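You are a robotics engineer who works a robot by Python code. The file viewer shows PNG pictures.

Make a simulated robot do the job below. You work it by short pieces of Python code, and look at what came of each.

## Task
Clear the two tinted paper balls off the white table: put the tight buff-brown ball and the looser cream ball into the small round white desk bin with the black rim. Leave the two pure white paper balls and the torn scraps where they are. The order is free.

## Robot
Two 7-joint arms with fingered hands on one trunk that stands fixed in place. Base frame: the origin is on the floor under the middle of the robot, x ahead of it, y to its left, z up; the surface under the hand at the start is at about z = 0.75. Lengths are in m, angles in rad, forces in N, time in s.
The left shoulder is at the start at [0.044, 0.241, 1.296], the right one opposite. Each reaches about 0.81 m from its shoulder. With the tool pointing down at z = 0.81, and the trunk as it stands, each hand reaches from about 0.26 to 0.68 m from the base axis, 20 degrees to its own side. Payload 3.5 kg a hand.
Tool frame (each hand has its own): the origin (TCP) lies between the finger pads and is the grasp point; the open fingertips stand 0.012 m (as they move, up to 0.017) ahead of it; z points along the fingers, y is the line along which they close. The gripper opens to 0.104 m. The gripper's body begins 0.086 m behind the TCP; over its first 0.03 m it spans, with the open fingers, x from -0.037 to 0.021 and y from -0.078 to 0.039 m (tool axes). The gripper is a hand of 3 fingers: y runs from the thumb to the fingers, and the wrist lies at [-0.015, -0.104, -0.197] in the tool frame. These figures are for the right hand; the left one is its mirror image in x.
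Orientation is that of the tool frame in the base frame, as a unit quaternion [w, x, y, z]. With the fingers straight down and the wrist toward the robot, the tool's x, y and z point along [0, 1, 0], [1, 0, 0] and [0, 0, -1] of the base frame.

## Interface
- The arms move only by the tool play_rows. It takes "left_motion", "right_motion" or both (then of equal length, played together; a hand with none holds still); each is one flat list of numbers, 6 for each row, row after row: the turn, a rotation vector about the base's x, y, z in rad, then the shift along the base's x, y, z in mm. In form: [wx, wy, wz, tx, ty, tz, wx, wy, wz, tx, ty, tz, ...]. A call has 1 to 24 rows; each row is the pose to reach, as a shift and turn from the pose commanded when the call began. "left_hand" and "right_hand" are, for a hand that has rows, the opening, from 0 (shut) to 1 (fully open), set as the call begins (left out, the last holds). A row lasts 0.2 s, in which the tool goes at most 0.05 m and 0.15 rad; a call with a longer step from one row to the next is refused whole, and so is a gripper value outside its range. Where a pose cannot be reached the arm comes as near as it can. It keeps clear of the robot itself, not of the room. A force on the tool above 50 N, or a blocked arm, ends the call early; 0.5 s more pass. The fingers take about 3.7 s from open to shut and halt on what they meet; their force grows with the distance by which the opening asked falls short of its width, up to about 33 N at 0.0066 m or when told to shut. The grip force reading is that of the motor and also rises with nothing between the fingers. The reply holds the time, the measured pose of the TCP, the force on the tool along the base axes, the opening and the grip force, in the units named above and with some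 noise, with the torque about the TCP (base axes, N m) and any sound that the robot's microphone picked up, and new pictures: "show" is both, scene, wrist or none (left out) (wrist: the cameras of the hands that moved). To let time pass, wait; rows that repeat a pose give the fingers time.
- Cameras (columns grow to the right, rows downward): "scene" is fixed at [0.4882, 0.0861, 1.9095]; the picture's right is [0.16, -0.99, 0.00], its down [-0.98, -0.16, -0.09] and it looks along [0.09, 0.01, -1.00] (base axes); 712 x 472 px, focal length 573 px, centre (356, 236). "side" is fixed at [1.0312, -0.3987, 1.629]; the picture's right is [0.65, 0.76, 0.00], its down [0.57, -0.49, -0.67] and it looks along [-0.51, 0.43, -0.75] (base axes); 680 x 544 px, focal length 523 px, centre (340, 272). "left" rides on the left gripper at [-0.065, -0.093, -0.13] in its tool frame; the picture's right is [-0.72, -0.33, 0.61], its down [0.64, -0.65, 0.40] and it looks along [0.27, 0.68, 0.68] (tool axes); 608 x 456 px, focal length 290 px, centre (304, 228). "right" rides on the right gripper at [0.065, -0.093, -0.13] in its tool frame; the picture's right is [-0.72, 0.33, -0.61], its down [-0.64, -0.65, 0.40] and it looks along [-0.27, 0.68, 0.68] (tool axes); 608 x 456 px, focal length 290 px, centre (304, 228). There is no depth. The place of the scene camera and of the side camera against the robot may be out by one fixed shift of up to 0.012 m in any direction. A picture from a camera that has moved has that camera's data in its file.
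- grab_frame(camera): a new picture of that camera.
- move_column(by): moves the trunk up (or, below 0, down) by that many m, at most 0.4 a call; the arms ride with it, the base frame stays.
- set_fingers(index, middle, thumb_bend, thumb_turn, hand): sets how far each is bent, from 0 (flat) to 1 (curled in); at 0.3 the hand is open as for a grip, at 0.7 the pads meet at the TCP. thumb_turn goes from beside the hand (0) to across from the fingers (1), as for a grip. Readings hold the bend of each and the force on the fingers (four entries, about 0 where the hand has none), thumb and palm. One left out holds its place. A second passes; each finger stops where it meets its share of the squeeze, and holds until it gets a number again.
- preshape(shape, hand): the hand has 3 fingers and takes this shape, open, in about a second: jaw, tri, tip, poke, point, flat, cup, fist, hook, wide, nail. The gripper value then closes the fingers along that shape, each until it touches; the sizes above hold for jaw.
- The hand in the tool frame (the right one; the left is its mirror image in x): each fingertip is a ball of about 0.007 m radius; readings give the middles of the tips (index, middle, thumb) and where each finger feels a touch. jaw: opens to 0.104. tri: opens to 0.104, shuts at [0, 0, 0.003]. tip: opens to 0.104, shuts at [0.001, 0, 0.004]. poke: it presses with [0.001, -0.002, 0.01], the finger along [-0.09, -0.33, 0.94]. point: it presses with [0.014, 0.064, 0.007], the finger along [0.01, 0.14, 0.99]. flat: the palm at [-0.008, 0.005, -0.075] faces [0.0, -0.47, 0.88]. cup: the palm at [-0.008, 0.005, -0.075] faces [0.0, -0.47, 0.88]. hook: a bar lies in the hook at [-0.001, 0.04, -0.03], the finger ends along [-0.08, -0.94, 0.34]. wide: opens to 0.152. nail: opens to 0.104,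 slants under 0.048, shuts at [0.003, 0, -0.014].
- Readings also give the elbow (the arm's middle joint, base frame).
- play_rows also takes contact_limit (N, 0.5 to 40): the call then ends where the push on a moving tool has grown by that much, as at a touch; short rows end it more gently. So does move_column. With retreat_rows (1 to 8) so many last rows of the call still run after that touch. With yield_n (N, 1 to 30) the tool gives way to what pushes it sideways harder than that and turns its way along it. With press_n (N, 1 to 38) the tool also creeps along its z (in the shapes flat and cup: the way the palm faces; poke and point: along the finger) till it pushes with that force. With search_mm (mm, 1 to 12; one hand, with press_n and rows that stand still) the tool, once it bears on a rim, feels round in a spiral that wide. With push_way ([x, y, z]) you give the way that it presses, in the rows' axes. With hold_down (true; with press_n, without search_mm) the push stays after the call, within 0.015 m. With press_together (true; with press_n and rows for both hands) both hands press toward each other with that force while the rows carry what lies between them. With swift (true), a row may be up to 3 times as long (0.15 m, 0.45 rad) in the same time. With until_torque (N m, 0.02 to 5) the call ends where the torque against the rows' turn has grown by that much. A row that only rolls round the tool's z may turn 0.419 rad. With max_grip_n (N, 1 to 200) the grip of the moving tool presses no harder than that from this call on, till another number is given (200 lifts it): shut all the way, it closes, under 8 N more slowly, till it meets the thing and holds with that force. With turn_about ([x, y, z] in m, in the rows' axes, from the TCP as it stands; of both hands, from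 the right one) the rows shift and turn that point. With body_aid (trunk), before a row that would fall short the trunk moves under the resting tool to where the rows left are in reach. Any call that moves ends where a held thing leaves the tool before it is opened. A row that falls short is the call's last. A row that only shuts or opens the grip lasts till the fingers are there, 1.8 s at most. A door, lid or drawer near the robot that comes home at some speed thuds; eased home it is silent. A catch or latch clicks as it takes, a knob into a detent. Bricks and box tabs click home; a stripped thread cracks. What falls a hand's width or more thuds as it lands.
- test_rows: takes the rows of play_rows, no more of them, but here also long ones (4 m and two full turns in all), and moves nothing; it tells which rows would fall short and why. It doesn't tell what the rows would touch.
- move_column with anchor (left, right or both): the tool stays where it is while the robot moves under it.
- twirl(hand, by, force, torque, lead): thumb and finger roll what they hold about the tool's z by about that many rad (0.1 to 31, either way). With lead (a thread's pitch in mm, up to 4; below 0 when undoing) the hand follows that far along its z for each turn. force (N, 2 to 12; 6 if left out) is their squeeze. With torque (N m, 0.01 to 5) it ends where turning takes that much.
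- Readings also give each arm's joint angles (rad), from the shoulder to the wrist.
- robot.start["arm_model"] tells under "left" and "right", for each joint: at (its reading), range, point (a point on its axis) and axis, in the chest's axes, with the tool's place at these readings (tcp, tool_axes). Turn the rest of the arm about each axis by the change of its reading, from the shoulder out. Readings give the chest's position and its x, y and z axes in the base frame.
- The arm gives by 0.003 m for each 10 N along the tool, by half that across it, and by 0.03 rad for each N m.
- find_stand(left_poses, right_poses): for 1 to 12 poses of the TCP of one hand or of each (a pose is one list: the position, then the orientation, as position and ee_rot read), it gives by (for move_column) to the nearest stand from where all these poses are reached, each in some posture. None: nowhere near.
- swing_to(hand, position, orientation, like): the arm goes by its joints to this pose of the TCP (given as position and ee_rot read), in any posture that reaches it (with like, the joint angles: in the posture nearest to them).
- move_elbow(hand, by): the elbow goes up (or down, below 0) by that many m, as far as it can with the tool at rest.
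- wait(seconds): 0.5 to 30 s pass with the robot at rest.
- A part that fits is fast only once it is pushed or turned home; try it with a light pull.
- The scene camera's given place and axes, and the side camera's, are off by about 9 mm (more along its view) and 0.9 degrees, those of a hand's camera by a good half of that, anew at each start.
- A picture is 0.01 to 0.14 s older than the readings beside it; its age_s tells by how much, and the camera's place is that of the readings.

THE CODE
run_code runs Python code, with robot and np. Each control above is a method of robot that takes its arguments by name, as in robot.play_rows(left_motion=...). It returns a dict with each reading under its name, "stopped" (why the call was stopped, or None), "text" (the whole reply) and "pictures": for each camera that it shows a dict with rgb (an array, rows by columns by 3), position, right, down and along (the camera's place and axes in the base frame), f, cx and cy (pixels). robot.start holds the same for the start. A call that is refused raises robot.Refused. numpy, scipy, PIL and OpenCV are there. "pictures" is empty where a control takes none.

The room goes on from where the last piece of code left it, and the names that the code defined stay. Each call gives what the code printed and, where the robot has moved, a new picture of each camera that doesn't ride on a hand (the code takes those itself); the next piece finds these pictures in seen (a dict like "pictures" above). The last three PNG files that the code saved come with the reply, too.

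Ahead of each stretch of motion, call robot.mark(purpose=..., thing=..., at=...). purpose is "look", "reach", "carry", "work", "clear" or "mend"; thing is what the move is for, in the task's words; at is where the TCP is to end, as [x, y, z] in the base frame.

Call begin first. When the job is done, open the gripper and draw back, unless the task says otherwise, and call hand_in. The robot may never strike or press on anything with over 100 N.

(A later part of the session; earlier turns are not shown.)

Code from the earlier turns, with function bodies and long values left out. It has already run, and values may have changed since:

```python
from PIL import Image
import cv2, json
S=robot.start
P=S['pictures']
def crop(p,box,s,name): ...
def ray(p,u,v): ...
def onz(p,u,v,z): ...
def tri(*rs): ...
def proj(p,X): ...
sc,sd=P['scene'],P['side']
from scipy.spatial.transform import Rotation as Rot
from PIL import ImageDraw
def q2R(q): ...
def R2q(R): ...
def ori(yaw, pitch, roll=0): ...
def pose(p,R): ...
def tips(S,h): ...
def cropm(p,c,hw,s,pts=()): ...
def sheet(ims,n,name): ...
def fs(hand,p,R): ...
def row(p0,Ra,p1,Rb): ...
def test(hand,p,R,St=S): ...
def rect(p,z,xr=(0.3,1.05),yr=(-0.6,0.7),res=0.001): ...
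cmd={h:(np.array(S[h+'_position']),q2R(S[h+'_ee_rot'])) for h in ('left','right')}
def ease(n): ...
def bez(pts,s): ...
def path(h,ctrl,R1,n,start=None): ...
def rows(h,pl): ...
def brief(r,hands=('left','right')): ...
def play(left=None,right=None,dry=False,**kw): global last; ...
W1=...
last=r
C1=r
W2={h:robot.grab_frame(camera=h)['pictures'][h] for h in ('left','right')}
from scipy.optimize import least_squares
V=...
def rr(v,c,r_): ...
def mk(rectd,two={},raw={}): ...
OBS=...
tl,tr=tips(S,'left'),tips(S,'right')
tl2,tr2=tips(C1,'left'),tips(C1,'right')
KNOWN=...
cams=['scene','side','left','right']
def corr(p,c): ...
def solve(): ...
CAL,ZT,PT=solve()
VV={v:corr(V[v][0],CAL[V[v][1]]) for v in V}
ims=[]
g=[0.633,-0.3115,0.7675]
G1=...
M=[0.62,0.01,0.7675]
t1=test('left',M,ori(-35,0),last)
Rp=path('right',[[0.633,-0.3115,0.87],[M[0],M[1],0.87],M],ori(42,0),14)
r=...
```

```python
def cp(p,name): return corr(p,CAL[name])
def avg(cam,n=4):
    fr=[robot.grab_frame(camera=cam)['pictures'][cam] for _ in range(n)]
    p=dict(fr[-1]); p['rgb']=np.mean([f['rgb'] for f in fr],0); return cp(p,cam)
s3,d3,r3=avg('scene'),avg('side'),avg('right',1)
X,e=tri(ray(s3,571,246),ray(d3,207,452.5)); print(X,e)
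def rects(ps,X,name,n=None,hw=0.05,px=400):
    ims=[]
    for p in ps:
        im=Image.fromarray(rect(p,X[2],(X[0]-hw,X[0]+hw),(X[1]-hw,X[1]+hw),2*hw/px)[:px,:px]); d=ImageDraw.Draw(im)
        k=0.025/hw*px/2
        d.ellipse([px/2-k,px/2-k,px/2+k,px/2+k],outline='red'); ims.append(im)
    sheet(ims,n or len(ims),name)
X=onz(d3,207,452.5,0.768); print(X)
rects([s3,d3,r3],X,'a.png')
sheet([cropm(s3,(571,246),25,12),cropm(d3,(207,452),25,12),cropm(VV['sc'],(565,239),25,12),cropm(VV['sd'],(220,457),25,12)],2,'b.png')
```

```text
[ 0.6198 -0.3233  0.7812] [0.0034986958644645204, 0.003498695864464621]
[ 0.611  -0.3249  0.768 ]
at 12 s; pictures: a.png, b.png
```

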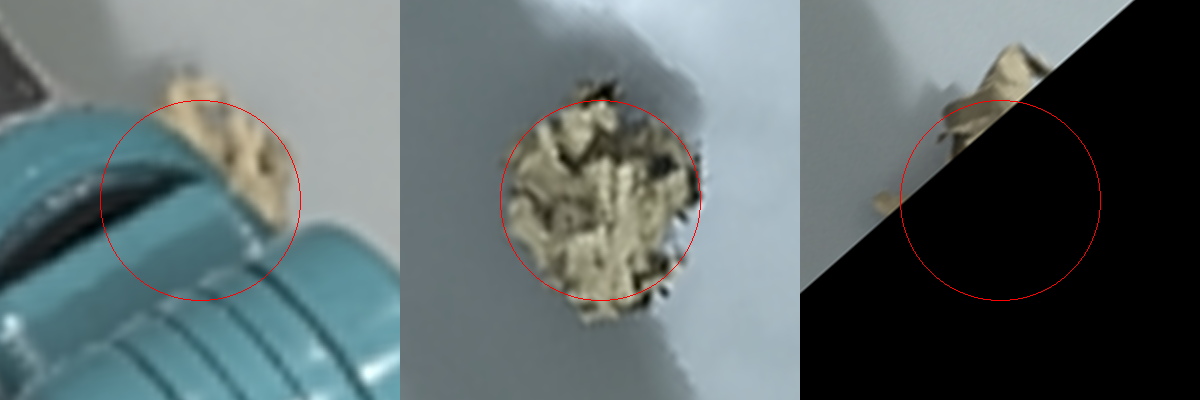

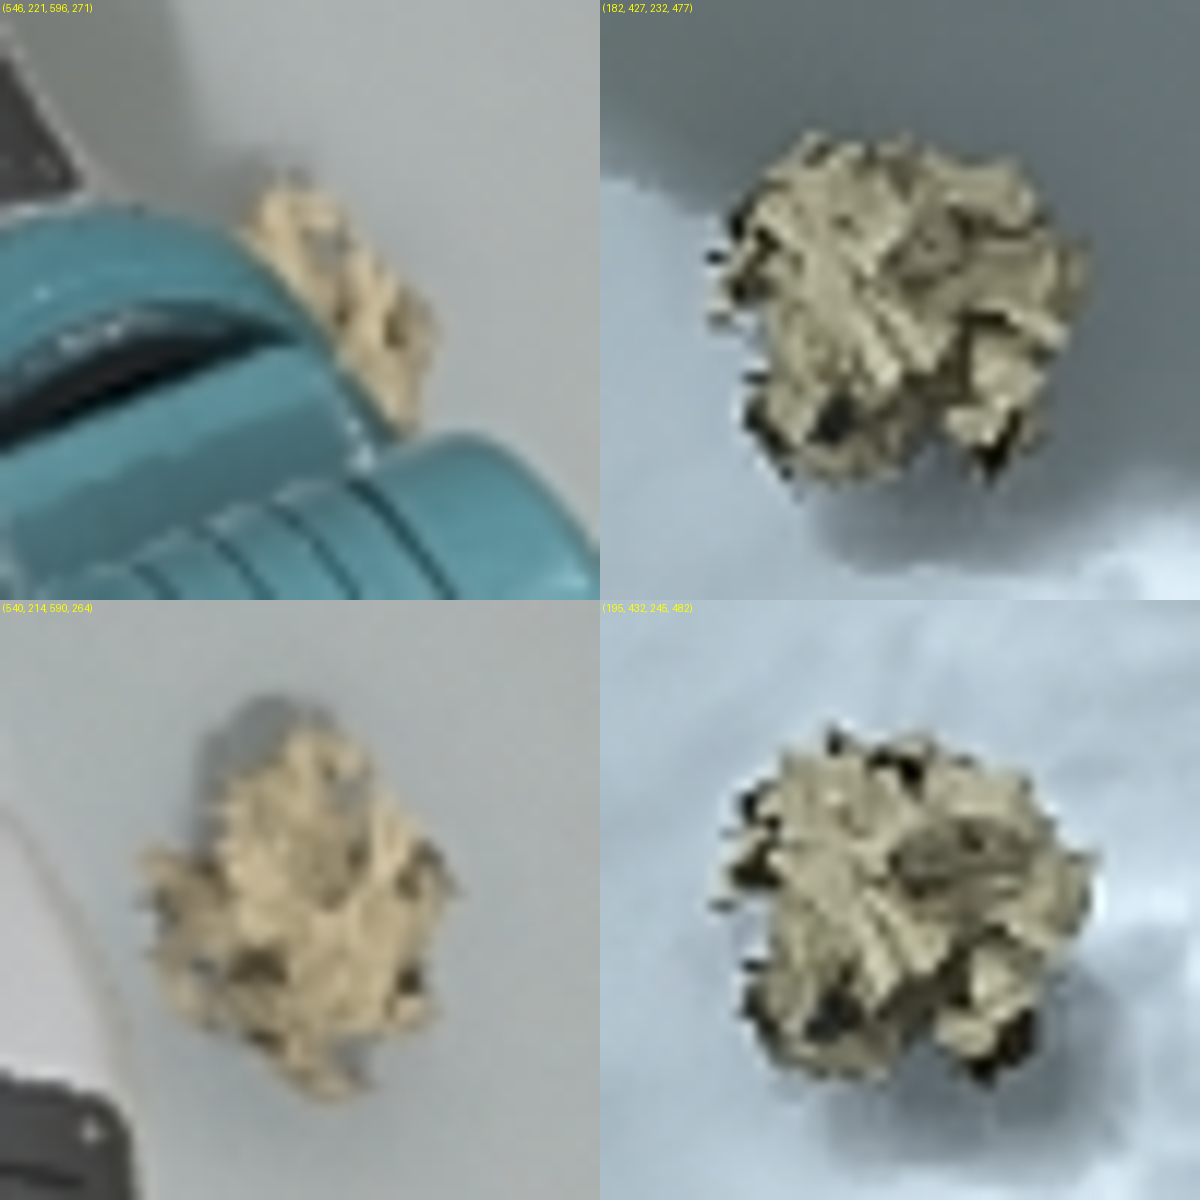

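```python
g1=cp(G1['pictures']['right'],'right')
print(tri(ray(g1,608/2,565/2),ray(VV['R1'],151,345.5),ray(VV['sd'],220.5,457.5),ray(VV['sc'],565,239)))
g=[0.611,-0.325,0.7665]
print(test('right',g,ori(80,0),last))
Rp=path('right',[[0.615,-0.30,0.845],[0.611,-0.325,0.822]],ori(80,0),11)
r=play(right=Rp,dry=True)
if 'fall short' not in r['text']:
    robot.mark(purpose='mend',thing='the tight buff-brown ball',at=g)
    r=play(right=Rp,right_hand=0.76,show='wrist'); brief(r,['right']); G3=r
    crop(r['pictures']['right'],(0,0,608,456),2,'a.png')
    rects([avg('scene'),avg('side'),avg('right')],np.array([0.611,-0.325,0.767]),'b.png')
```

```text
(array([ 0.6332, -0.3124,  0.7662]), [0.0008425580789506948, 0.0010166847927254486, 0.0008559382952293786, 0.0024480541580367077])
every row is in reach
right fingertips at the last pose, as now bent (base frame): [[0.606, -0.318, 0.762], [0.624, -0.316, 0.763], [0.609, -0.337, 0.764]]
every row is in reach
right fingertips at the last pose, as now bent (base frame): [[0.606, -0.318, 0.817], [0.624, -0.316, 0.818], [0.609, -0.337, 0.819]]
t 14.8 stopped None
right {'position': [0.6107, -0.3239, 0.8218], 'ee_rot': [-0.001, 0.087, 0.996, 0.003], 'contact_force': [0.2, -0.2, -1.0], 'torque': [0.04, 0.02, 0.02], 'width': 0.0803, 'gripper_force': 0.1, 'shape': 'jaw', 'bend': [0.4, 0.4, 0.39, 0.99], 'finger forces': [0.1, 0.1, 0.1, 0.1, 0.0, 0.1], 'fingertips': [[0.0068, 0.0463, 0.0035], [-0.0111, 0.047, 0.004], [0.0004, -0.0482, 0.0037]], 'joint angles': [1.269, 0.621, -0.332, 1.122, 1.353, -1.815, -1.185], 'elbow': [0.3464, -0.4081, 0.9201]}
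{"right joints allow a turn about the tool's z of": [2.269, -0.698], 'trunk travel left (down, up)': [-0.142, 0.612], 'chest position': [0.1036, -0.0003, 1.0468], 'chest axes': [[0.9577, 0.0, -0.2879], [0.0, 1.0, 0.0], [0.2879, 0.0, 0.9577]]}
at 15 s; pictures: scene, side, a.png, b.png
```

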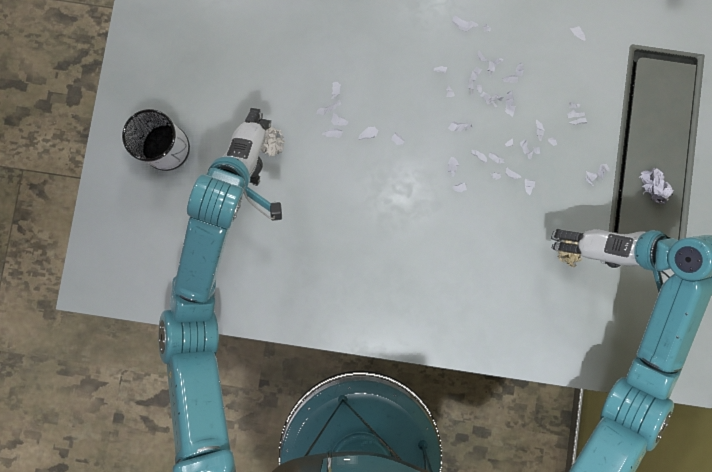

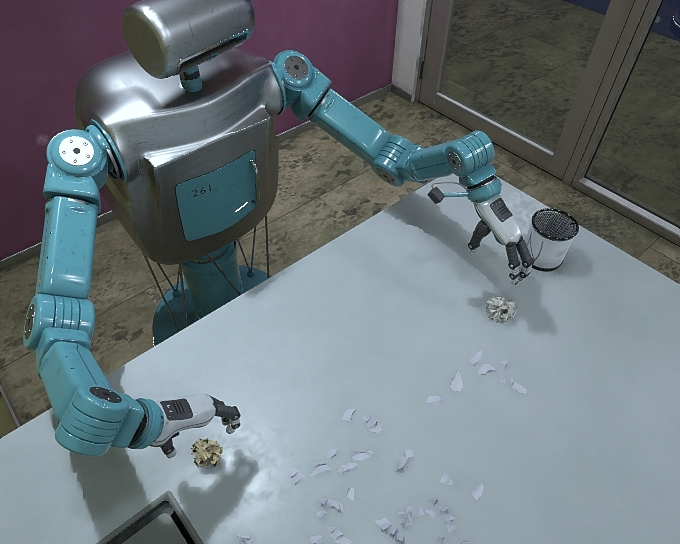

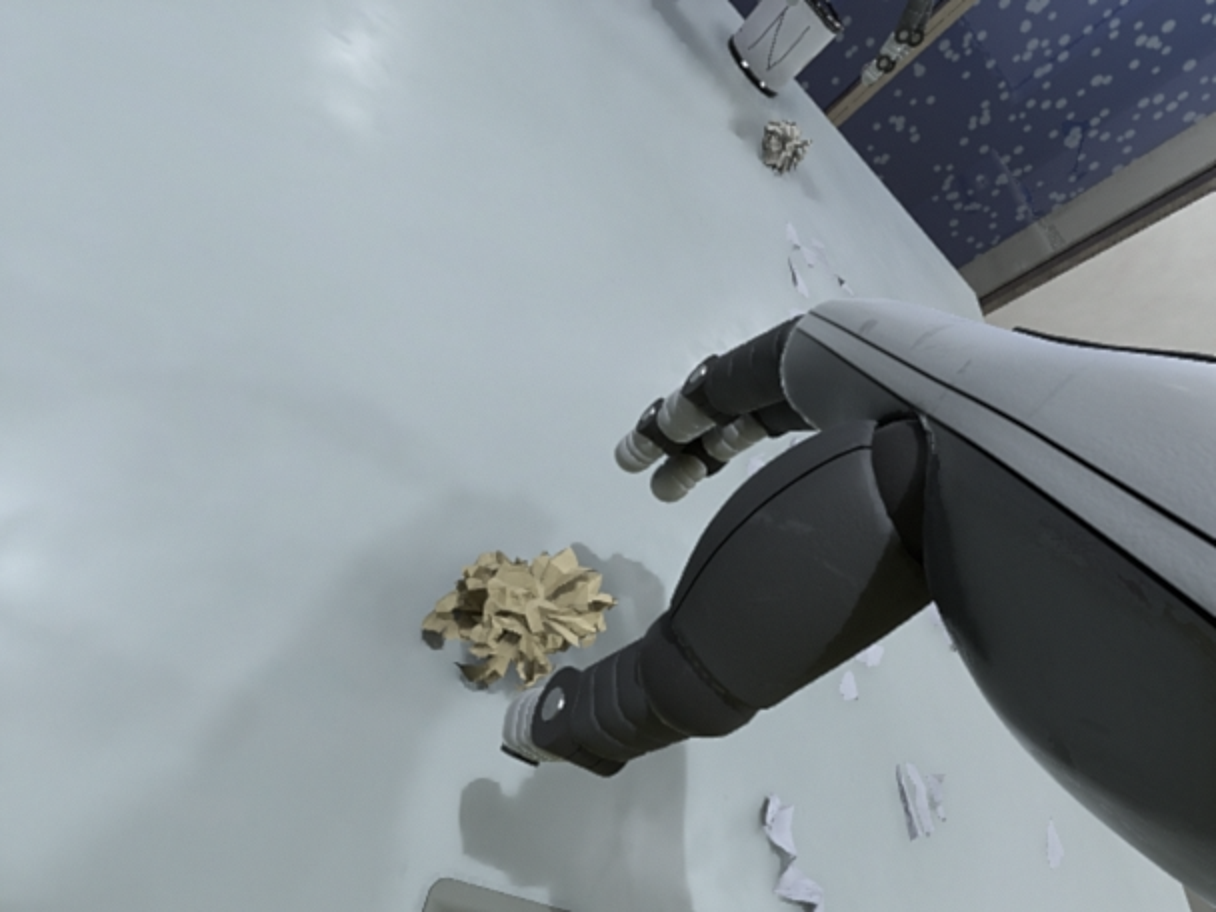

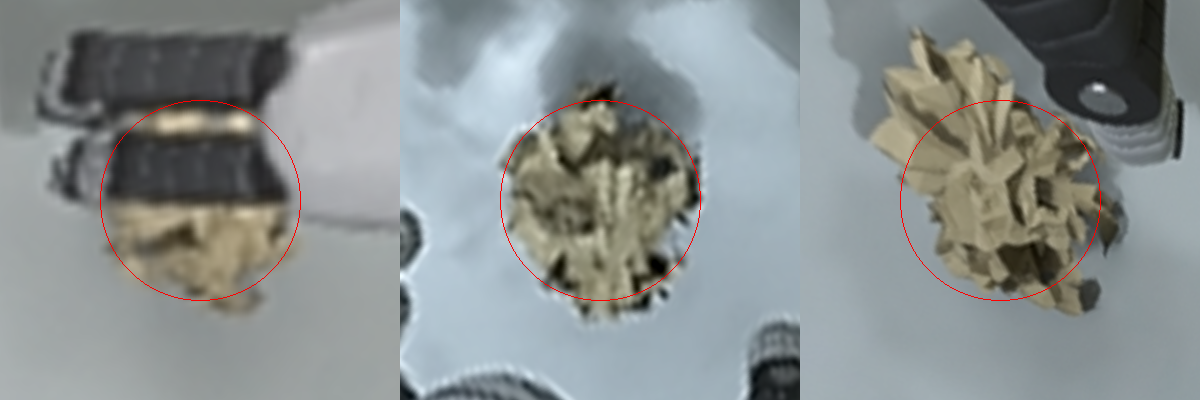

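```python
from scipy.spatial import ConvexHull
from scipy import ndimage as ndi
s4,d4,r4=avg('scene'),avg('side'),avg('right')
def sil(p,X,thr=4,up=4,rad=0.048):
    c=proj(p,X); dist=(np.array(X)-p['position'])@p['along']; hw=int(p['f']*rad/dist*1.2)+2
    x0,y0=int(c[0])-hw,int(c[1])-hw
    a=np.asarray(p['rgb'],np.float32)[y0:y0+2*hw,x0:x0+2*hw]
    a=cv2.resize(a,None,fx=up,fy=up,interpolation=cv2.INTER_CUBIC)
    m=((a[...,0]-a[...,2])/(a.mean(-1)+15))>0.13
    lab,n=ndi.label(m); m=lab==(np.argmax(np.bincount(lab.ravel())[1:])+1)
    yy,xx=np.nonzero(m); pts=np.c_[(xx+.5)/up+x0,(yy+.5)/up+y0]
    H=ConvexHull(pts)
    im=Image.fromarray(np.clip(a,0,255).astype(np.uint8)).resize((300,300)); k=300/(2*hw)
    ImageDraw.Draw(im).polygon([tuple((q-[x0,y0])*k) for q in pts[H.vertices]],outline='red')
    return H,im
XA=np.array([0.633,-0.312,0.7665]); XB=np.array([0.611,-0.325,0.7665])
views=[(VV['sc'],0),(VV['sd'],0),(VV['R1'],0),(VV['R2'],0),(g1,0),(d4,1),(r4,1)]
SL=[sil(p,XB if k else XA) for p,k in views]
sheet([s[1] for s in SL],4,'a.png')
gx=np.arange(-0.04,0.0401,0.001); gz=np.arange(0.749,0.80,0.001)-0.7665
GX=np.stack(np.meshgrid(gx,gx,gz,indexing='ij'),-1).reshape(-1,3)
def projN(p,X):
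    r=X-p['position']; z=r@p['along']; return np.c_[p['cx']+p['f']*(r@p['right'])/z,p['cy']+p['f']*(r@p['down'])/z]
def carve(yaw,XB):
    Q=GX
    for (p,k),(H,_) in zip(views,SL):
        if p is g1: continue
        W=(Q+XB) if k else Rot.from_euler('z',-yaw,degrees=True).apply(Q)+XA
        u=projN(p,W); Q=Q[(u@H.equations[:,:2].T+H.equations[:,2]).max(1)<0.3]
    return Q
best=max(((len(carve(y,XB+[dx,dy,0])),y,dx,dy) for y in (-5,0,5,10) for dx in (-0.002,0,0.002) for dy in (-0.002,0,0.002)))
print(best)
Q=carve(best[1],XB+[best[2],best[3],0]); Q=Q+XB+[best[2],best[3],0]
print(Q.mean(0),Q.min(0),Q.max(0),np.linalg.eigh(np.cov(Q.T)*5e6))
ims=[]
for z in (0.752,0.757,0.762,0.767,0.772,0.777,0.782,0.787):
    im=Image.new('RGB',(300,300),'white'); d=ImageDraw.Draw(im)
    for q in Q[np.abs(Q[:,2]-z)<0.0004]:
        u=150-(q[1]-XB[1])*3500; v=150-(q[0]-XB[0])*3500; d.rectangle([u-2,v-2,u+2,v+2],fill='tan')
    d.ellipse([150-87,150-87,237,237],outline='red'); d.line([150,140,150,160],fill='red'); d.line([140,150,160,150],fill='red'); d.text((2,2),str(z),fill='black'); ims.append(im)
sheet(ims,4,'b.png')
```

```text
(65600, 0, 0, 0)
[ 0.6119 -0.3255  0.7708] [ 0.586 -0.348  0.749] [ 0.64  -0.304  0.8  ] EighResult(eigenvalues=array([446.1324, 649.4272, 938.6512]), eigenvectors=array([[ 0.4318, -0.7672, -0.4743],
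       [-0.9009, -0.393 , -0.1844],
       [-0.0449,  0.5068, -0.8609]]))
at 15 s; pictures: a.png, b.png
```

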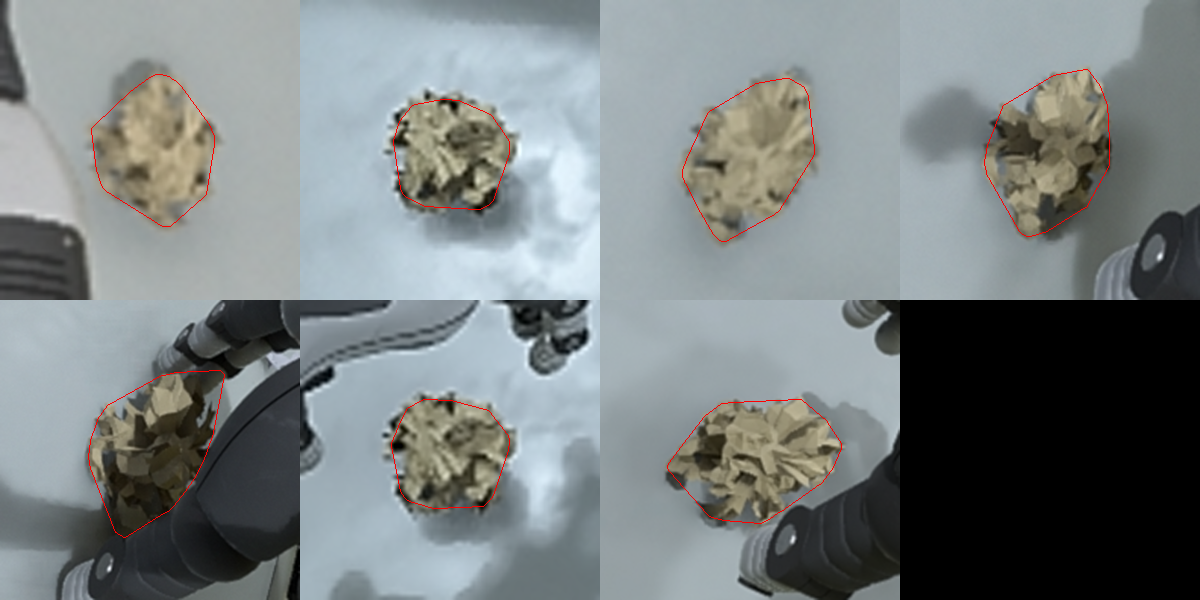

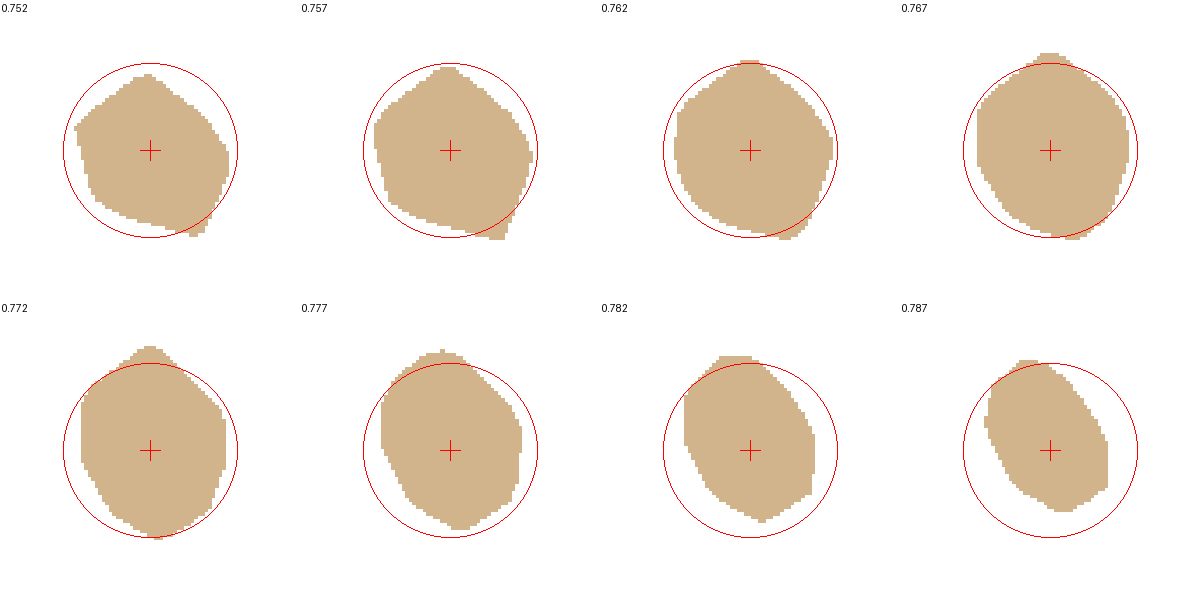

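```python
g=[0.6105,-0.3255,0.766]
Rp=path('right',[g],ori(97,0),5)
r=play(right=Rp,dry=True)
def fb(r,h): print(r['t'],r['stopped'],{k:r.get(h+'_'+k) for k in ('position','width','gripper_force','finger forces','fingertips','touch','contact_force','mean force','elbow')},r.get('heard'))
if 'fall short' not in r['text']:
    robot.mark(purpose='mend',thing='the tight buff-brown ball',at=g)
    r=play(right=Rp,show='wrist'); fb(r,'right'); G4=r
    if not r['stopped'] and np.linalg.norm(r['right_contact_force'])<4:
        r=play(right=[cmd['right']],right_hand=0,max_grip_n=3,show='wrist'); fb(r,'right'); G5=r
        sheet([cropm(x['pictures']['right'],(310,285),100,3) for x in (G4,G5)],2,'a.png')
```

```text
every row is in reach
right fingertips at the last pose, as now bent (base frame): [[0.599, -0.281, 0.762], [0.616, -0.278, 0.762], [0.617, -0.374, 0.763]]
16.1 None {'position': [0.6109, -0.326, 0.7676], 'width': 0.0803, 'gripper_force': 0.0, 'finger forces': [0.0, 0.0, 0.1, 0.0, 0.0, 0.0], 'fingertips': [[0.0068, 0.0463, 0.0035], [-0.0111, 0.047, 0.004], [0.0004, -0.0482, 0.0037]], 'touch': None, 'contact_force': [0.1, 0.2, -0.7], 'mean force': None, 'elbow': [0.364, -0.3864, 0.932]} None
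18.6 None {'position': [0.6109, -0.326, 0.7679], 'width': 0.041, 'gripper_force': 3.1, 'finger forces': [2.0, 0.7, 0.1, 0.0, 2.6, 0.0], 'fingertips': [[0.0057, 0.0221, 0.0043], [-0.0116, 0.027, 0.0037], [0.0002, -0.0329, 0.0035]], 'touch': [[0.0033, 0.0162, 0.0042], [-0.0116, 0.0207, 0.0046], [-0.0005, -0.0275, 0.0037]], 'contact_force': [0.4, -0.7, -0.3], 'mean force': [0.18, -0.05, 0.01], 'elbow': [0.364, -0.3864, 0.932]} None
at 19 s; pictures: scene, side, a.png
```

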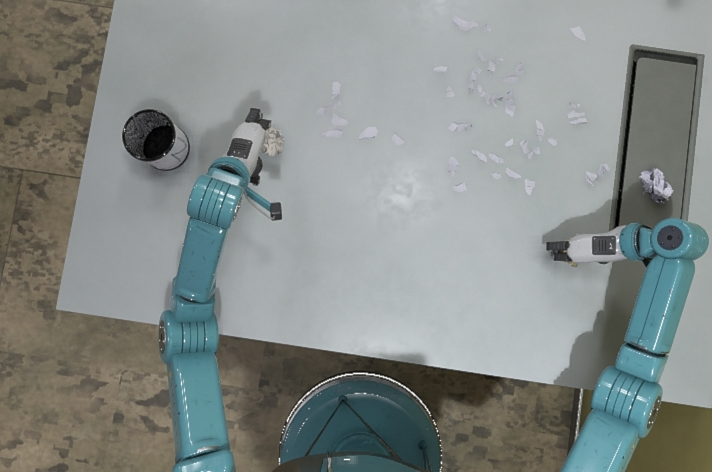

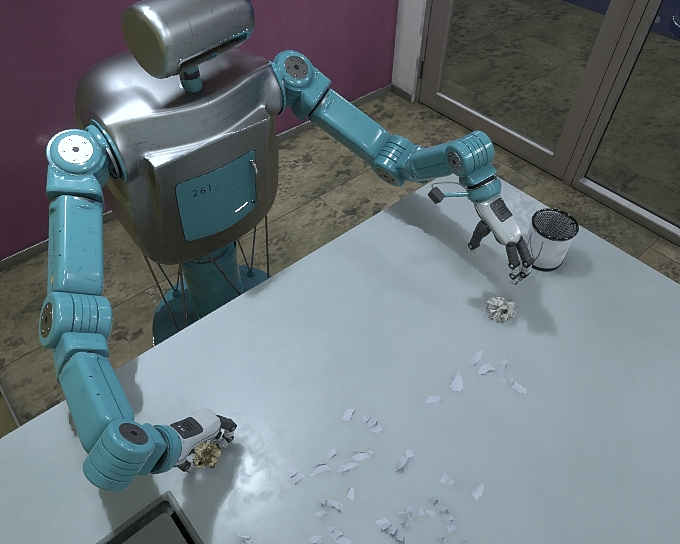

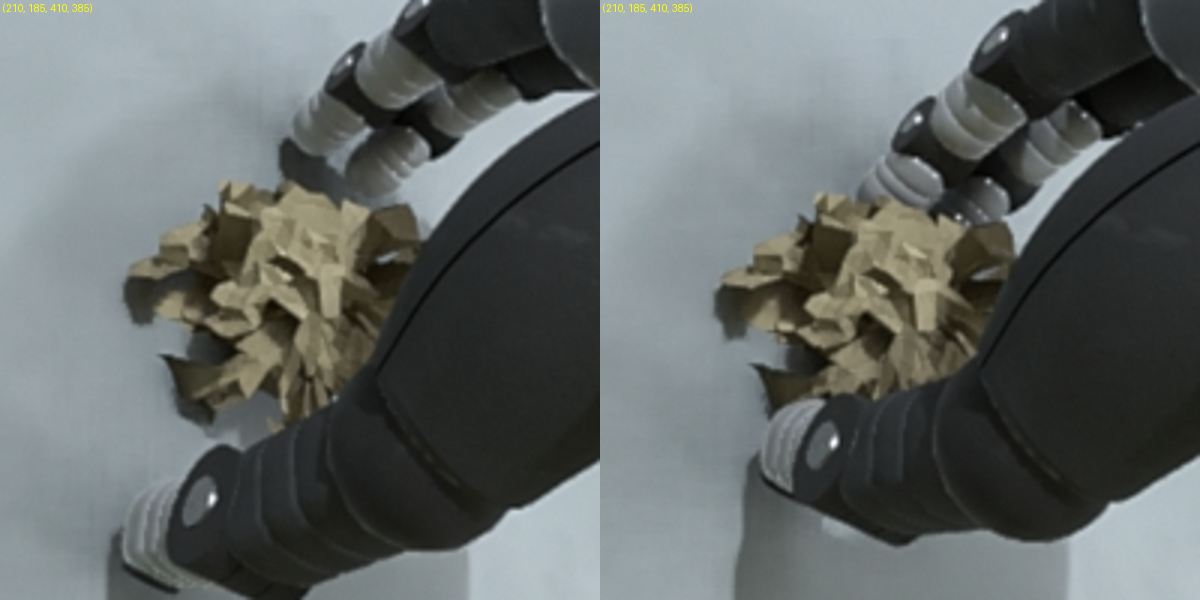

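```python
M=[0.61,0.0,0.768]
robot.mark(purpose='carry',thing='the tight buff-brown ball',at=M)
p0,Ra=cmd['right']
r=play(right=[(p0+[0,0,dz],Ra) for dz in (0.006,0.014,0.024)],show='wrist'); fb(r,'right'); G6=r
ims=[cropm(x['pictures']['right'],(310,285),100,3) for x in (G5,G6)]
ok=not r['stopped'] and abs(r['right_width']-G5['right_width'])<0.002 and r['right_finger forces'][4]>1.5
if ok:
    Rp=path('right',[[0.61,-0.30,0.81],[M[0],M[1]+0.0,0.815],[M[0],M[1],0.80],M],ori(18,0),15)
    t=play(right=Rp,dry=True)
    if 'fall short' not in t['text']:
        r=play(right=Rp,show='wrist'); fb(r,'right'); G7=r
        ims.append(cropm(r['pictures']['right'],(310,285),100,3))
sheet(ims,len(ims),'a.png')
```

```text
19.7 None {'position': [0.6106, -0.3255, 0.7901], 'width': 0.0408, 'gripper_force': 3.3, 'finger forces': [1.6, 0.4, 0.0, 0.1, 2.1, 0.0], 'fingertips': [[0.0055, 0.0206, 0.0041], [-0.0109, 0.0255, 0.0038], [0.0002, -0.0329, 0.0035]], 'touch': [[0.0045, 0.0154, 0.0051], [-0.0113, 0.0197, 0.0048], [-0.0014, -0.027, 0.0037]], 'contact_force': [-0.1, 0.7, -0.2], 'mean force': None, 'elbow': [0.3654, -0.3887, 0.9395]} None
every row is in reach
right fingertips at the last pose, as now bent (base frame): [[0.628, 0.011, 0.764], [0.638, -0.003, 0.764], [0.579, -0.011, 0.765]]
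23.1 None {'position': [0.6102, -0.0013, 0.7689], 'width': 0.0379, 'gripper_force': 2.7, 'finger forces': [2.0, 0.2, 0.0, 0.0, 2.3, 0.0], 'fingertips': [[0.0054, 0.0206, 0.0036], [-0.0109, 0.0255, 0.0038], [0.0009, -0.0314, 0.0037]], 'touch': [[0.0039, 0.0148, 0.005], None, [-0.0004, -0.0264, 0.0042]], 'contact_force': [0.9, -0.3, -0.5], 'mean force': None, 'elbow': [0.3548, -0.2496, 0.8483]} None
at 23 s; pictures: scene, side, a.png
```

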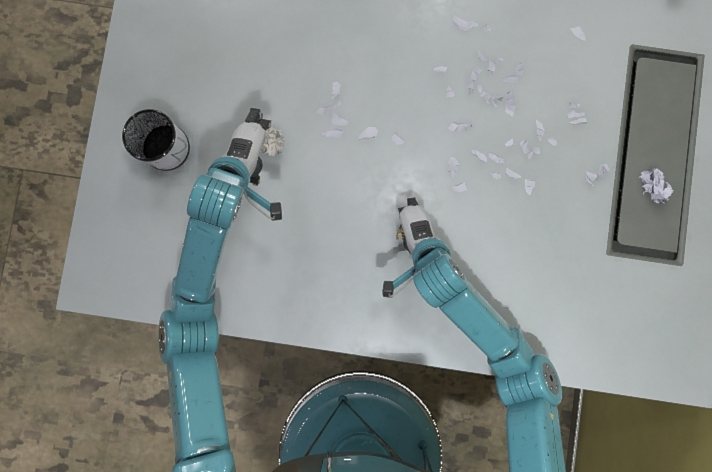

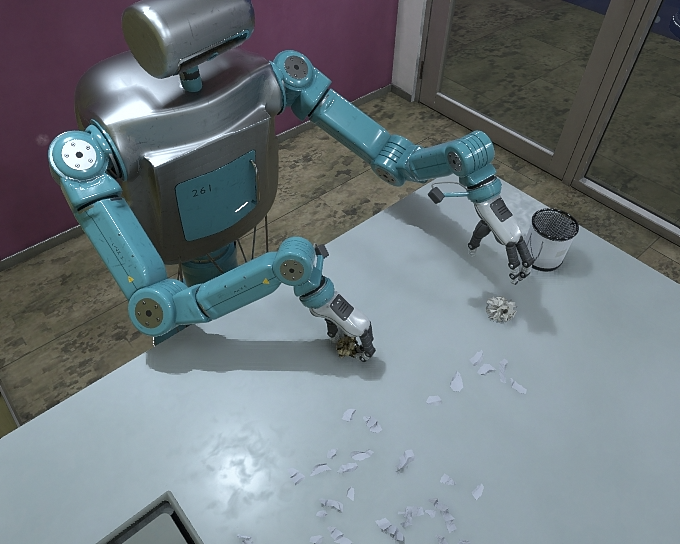

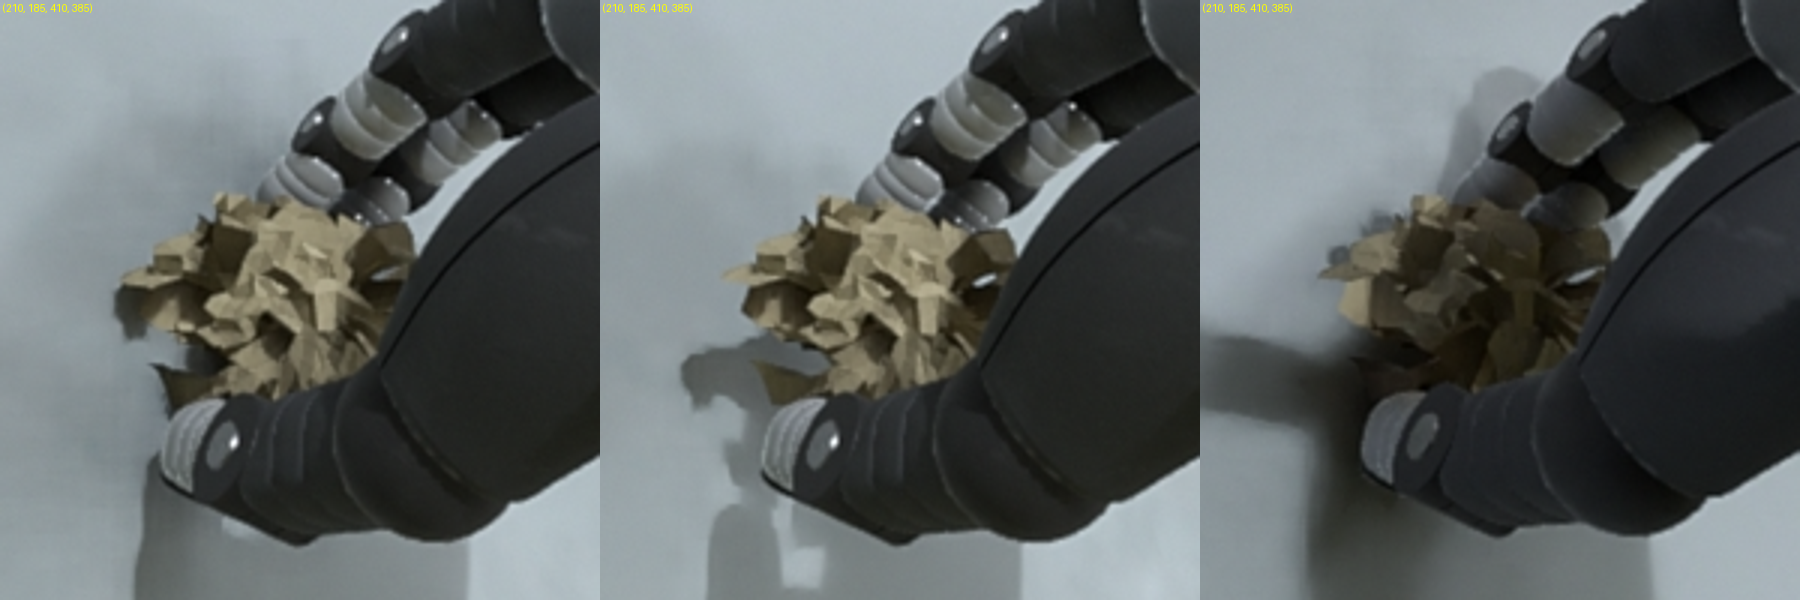

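```python
park=[0.59,-0.25,0.88]
robot.mark(purpose='clear',thing='the tight buff-brown ball',at=park)
r=play(right=[cmd['right']],right_hand=0.72); fb(r,'right')
Rp=path('right',[[0.61,0.0,0.87],[0.605,-0.04,0.88],park],ori(5,0),9)
t=play(right=Rp,dry=True)
if 'fall short' not in t['text'] and r['right_width']>0.062:
    r=play(right=Rp,right_hand=1); fb(r,'right')
s5,d5,l5=avg('scene'),avg('side'),avg('left')
XC=PT['cream']
sheet([cropm(p,proj(p,XC),int(p['f']*0.05/((XC-p['position'])@p['along']))+1,4).resize((400,400),Image.BICUBIC) for p in (VV['sc'],d5,VV['L0'],VV['L1'],l5,r4)],3,'a.png')
rects([s5,d5],np.array([0.606,-0.003,0.7665]),'b.png')
def circ(c,rad,n=60): 
    a=np.linspace(0,2*np.pi,n); return np.c_[c[0]+rad*np.cos(a),c[1]+rad*np.sin(a),np.full(n,c[2])]
def binview(p,B,rad=0.0465,H=0.85,px=450):
    c=proj(p,[B[0],B[1],0.80]); hw=int(p['f']*0.10/((np.array([B[0],B[1],0.8])-p['position'])@p['along']))
    box=(int(c[0]-hw),int(c[1]-hw),int(c[0]+hw),int(c[1]+hw))
    im=Image.fromarray(np.asarray(p['rgb']).astype(np.uint8)).crop(box).resize((px,px),Image.BICUBIC); d=ImageDraw.Draw(im)
    for z in (H,0.752):
        for u in (projN(p,circ([B[0],B[1],z],rad))-box[:2])*px/(box[2]-box[0]): d.ellipse([u[0]-1,u[1]-1,u[0]+1,u[1]+1],fill='red')
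    return im
B=[0.7037,0.5091]
sheet([binview(p,B) for p in (s5,VV['sd'],VV['L1'],l5,r4)],3,'c.png')
```

```text
24.5 None {'position': [0.6102, -0.0016, 0.7689], 'width': 0.076, 'gripper_force': 0.0, 'finger forces': [0.0, 0.1, 0.0, 0.1, 0.1, 0.0], 'fingertips': [[0.006, 0.044, 0.0037], [-0.011, 0.0443, 0.0044], [-0.0002, -0.0456, 0.0028]], 'touch': None, 'contact_force': [-1.0, 0.3, 0.4], 'mean force': [0.04, 0.05, 0.01], 'elbow': [0.3548, -0.2496, 0.8483]} None
every row is in reach
right fingertips at the last pose, as now bent (base frame): [[0.633, -0.241, 0.876], [0.635, -0.258, 0.876], [0.544, -0.255, 0.877]]
26.8 None {'position': [0.5909, -0.2494, 0.8802], 'width': 0.1038, 'gripper_force': 0.0, 'finger forces': [0.0, 0.0, 0.0, 0.0, 0.1, 0.0], 'fingertips': [[0.0078, 0.0581, 0.0037], [-0.0113, 0.0583, 0.0036], [0.0001, -0.0602, 0.0023]], 'touch': None, 'contact_force': [0.7, -0.1, 0.1], 'mean force': None, 'elbow': [0.3214, -0.4273, 0.9146]} None
at 27 s; pictures: scene, side, a.png, b.png, c.png
```

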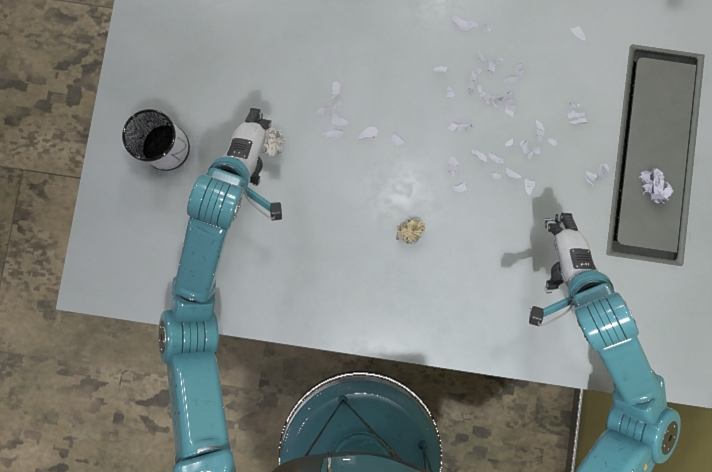

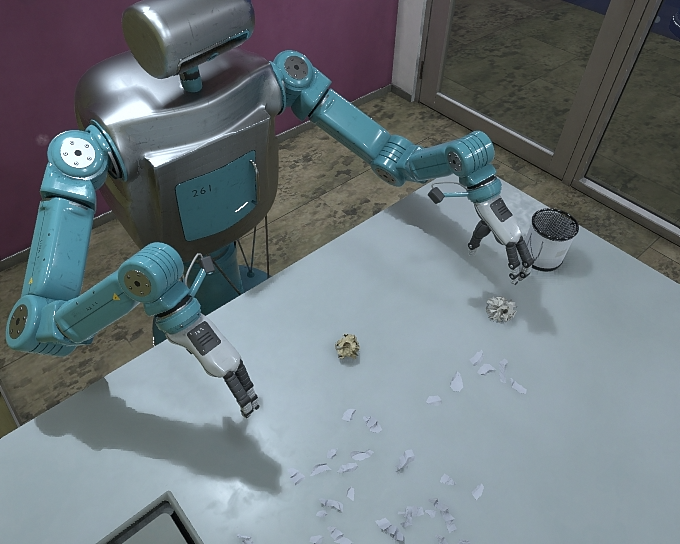

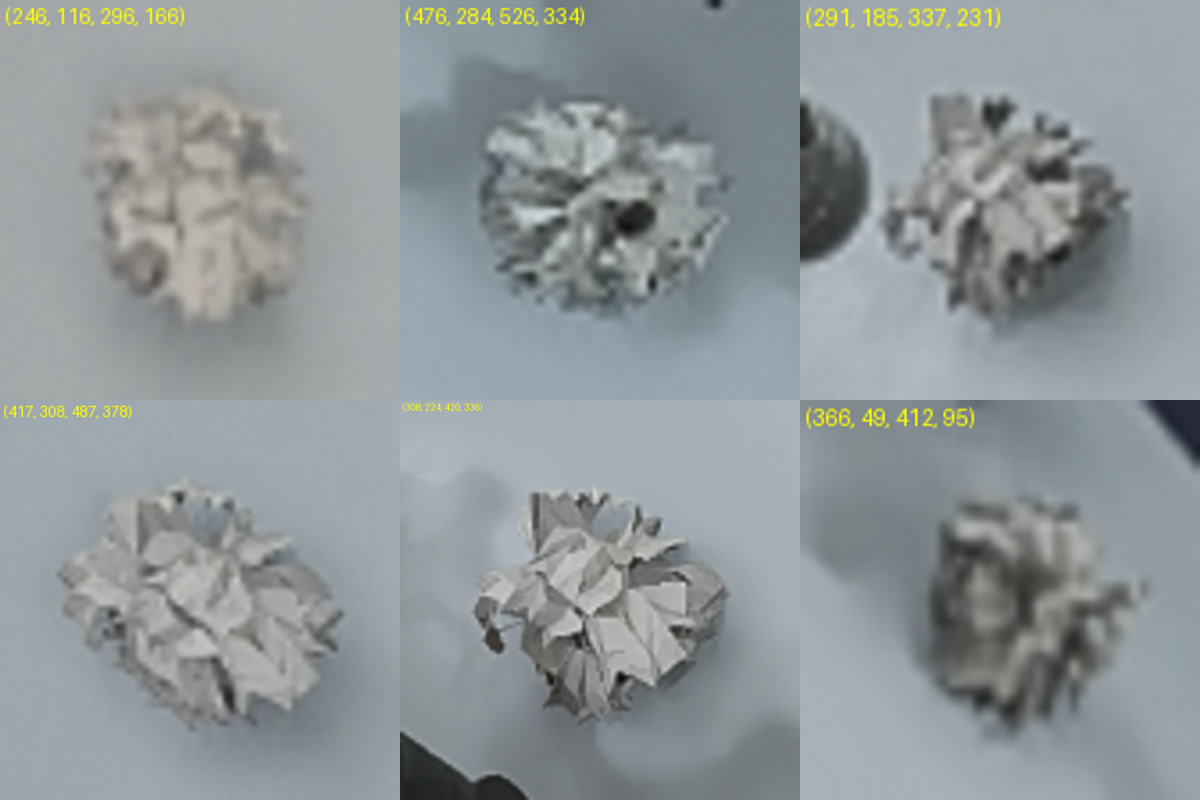

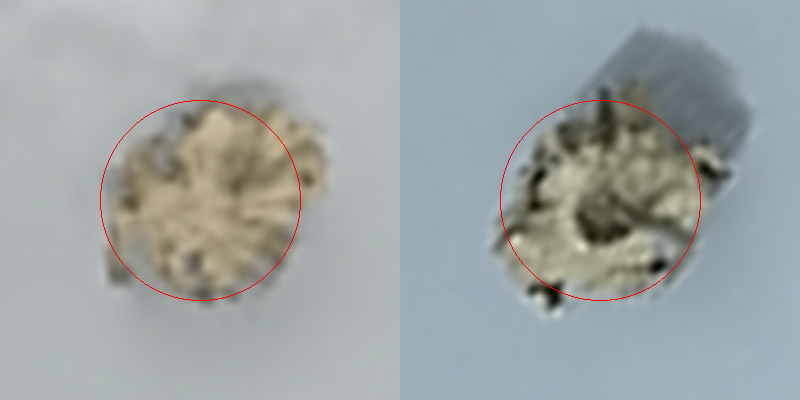

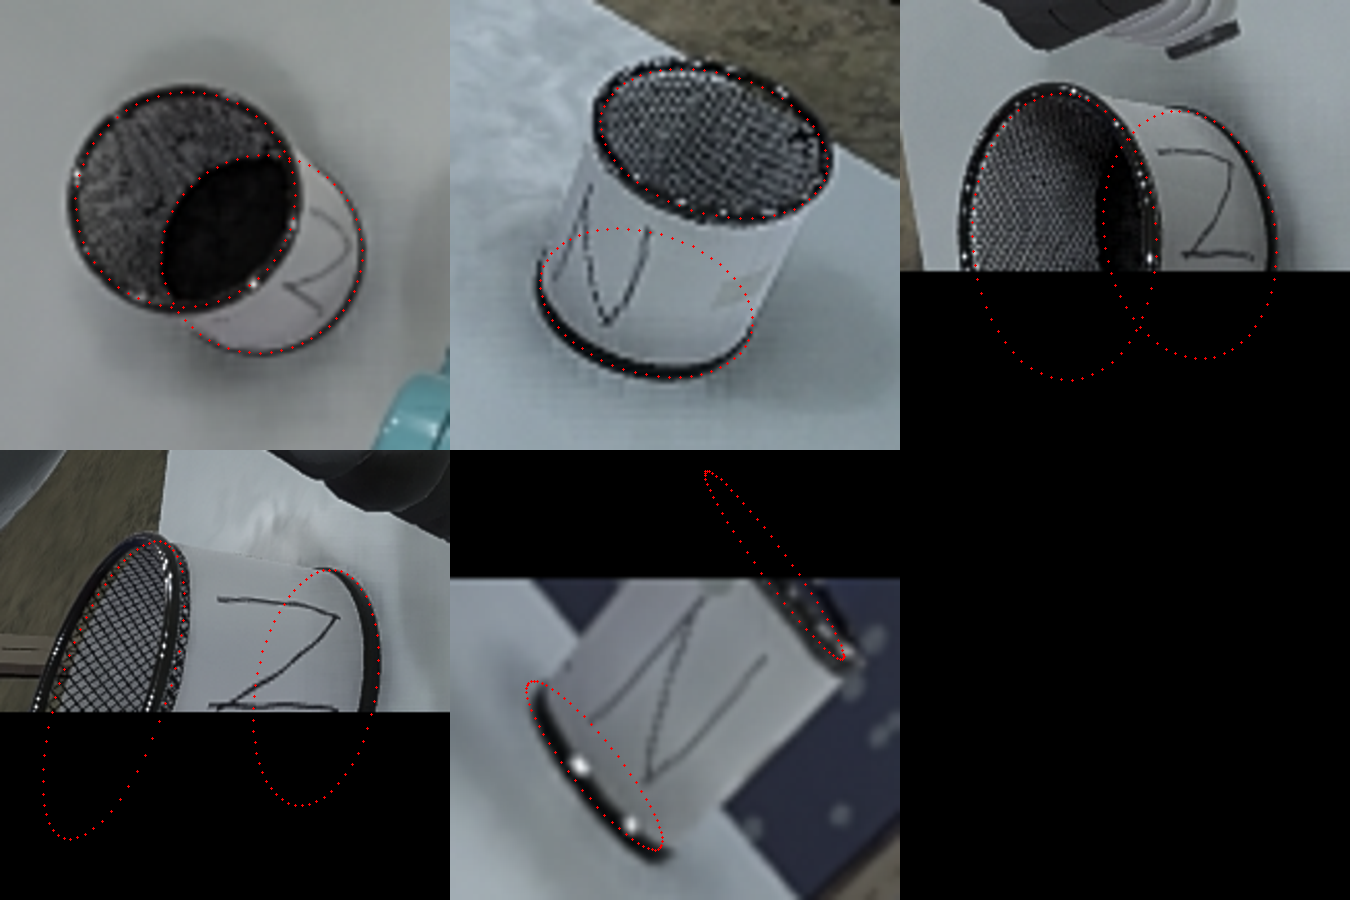

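```python
polys=[(VV['sc'],(246,116,296,166),(0,0),[(88,135),(115,98),(215,86),(290,125),(310,210),(295,285),(215,322),(180,320),(115,275),(90,175)]),
(d5,(476,284,526,334),(400,0),[(478,205),(488,135),(540,102),(610,100),(688,122),(733,180),(728,215),(700,268),(650,300),(605,313),(535,300),(495,268)]),
(VV['L0'],(291,185,337,231),(800,0),[(885,212),(932,96),(1005,97),(1088,142),(1130,195),(1075,255),(995,315),(952,305),(895,248)]),
(VV['L1'],(417,308,487,378),(0,400),[(58,572),(110,500),(185,482),(230,490),(292,538),(343,613),(315,682),(255,720),(190,727),(140,690),(70,615)]),
(l5,(308,224,420,336),(400,400),[(475,605),(532,493),(605,490),(660,520),(715,568),(730,595),(712,635),(632,708),(580,720),(550,705),(490,648)]),
(r4,(366,49,412,95),(800,400),[(945,510),(985,497),(1045,497),(1080,510),(1148,582),(1140,625),(1050,720),(1010,730),(945,685),(930,640)])]
XC0=np.array([0.7443,0.2964,0.7665])
Q=GX+XC0
for i,(p,box,off,pl) in enumerate(polys):
    pts=(np.array(pl)-off)*(box[2]-box[0])/400+box[:2]; H=ConvexHull(pts)
    u=projN(p,Q); Q=Q[(u@H.equations[:,:2].T+H.equations[:,2]).max(1)<(2.5 if i==5 else 0.3)]
print(Q.mean(0),Q.min(0),Q.max(0),np.linalg.eigh(np.cov(Q.T)*5e6))
ims=[]
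for z in (0.752,0.757,0.762,0.767,0.772,0.777,0.782,0.787):
    im=Image.new('RGB',(300,300),'white'); d=ImageDraw.Draw(im)
    for q in Q[np.abs(Q[:,2]-z)<0.0004]:
        u=150-(q[1]-XC0[1])*3500; v=150-(q[0]-XC0[0])*3500; d.rectangle([u-2,v-2,u+2,v+2],fill='tan')
    d.ellipse([150-87,150-87,237,237],outline='red'); d.line([150,140,150,160],fill='red'); d.line([140,150,160,150],fill='red'); d.text((2,2),str(z),fill='black'); ims.append(im)
sheet(ims,4,'b.png')
sl=Q[np.abs(Q[:,2]-0.765)<0.0004]
for yaw in range(-90,90,15):
    dv=np.array([np.cos(np.radians(yaw)),np.sin(np.radians(yaw)),0]); w=(sl-XC0)@dv; print(yaw,round(w.min(),4),round(w.max(),4),round(np.ptp(w),4), test('left',[0.744,0.296,0.768],ori(yaw,0),last).split('\n')[0][:110])
```

```text
[0.7449 0.2967 0.772 ] [0.7153 0.2684 0.749 ] [0.7743 0.3304 0.8   ] EighResult(eigenvalues=array([ 692.61  ,  721.7909, 1328.715 ]), eigenvectors=array([[ 0.5851, -0.6012, -0.5443],
       [ 0.1278,  0.7311, -0.6702],
       [ 0.8008,  0.3226,  0.5046]]))
-90 -0.031 0.026 0.057 left hand would fall short: row 1 (row 1: the arm is stretched; short by 0.038 m and 0.541 rad; no clear postu
-75 -0.0276 0.0245 0.0521 left hand would fall short: row 1 (row 1: the arm is stretched; short by 0.028 m and 0.332 rad; no clear postu
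-60 -0.0273 0.0267 0.054 left hand would fall short: row 1 (row 1: the arm is stretched; short by 0.015 m and 0.14 rad; the last pose i
-45 -0.0283 0.029 0.0573 every row is in reach
-30 -0.0281 0.0297 0.0577 every row is in reach
-15 -0.0265 0.0287 0.0552 every row is in reach
0 -0.025 0.029 0.054 every row is in reach
15 -0.0265 0.0294 0.0559 every row is in reach
30 -0.0273 0.0326 0.0598 every row is in reach
45 -0.029 0.0346 0.0636 every row is in reach
60 -0.0297 0.0351 0.0648 every row is in reach
75 -0.0283 0.0341 0.0624 every row is in reach
at 27 s; pictures: scene, side, b.png
```

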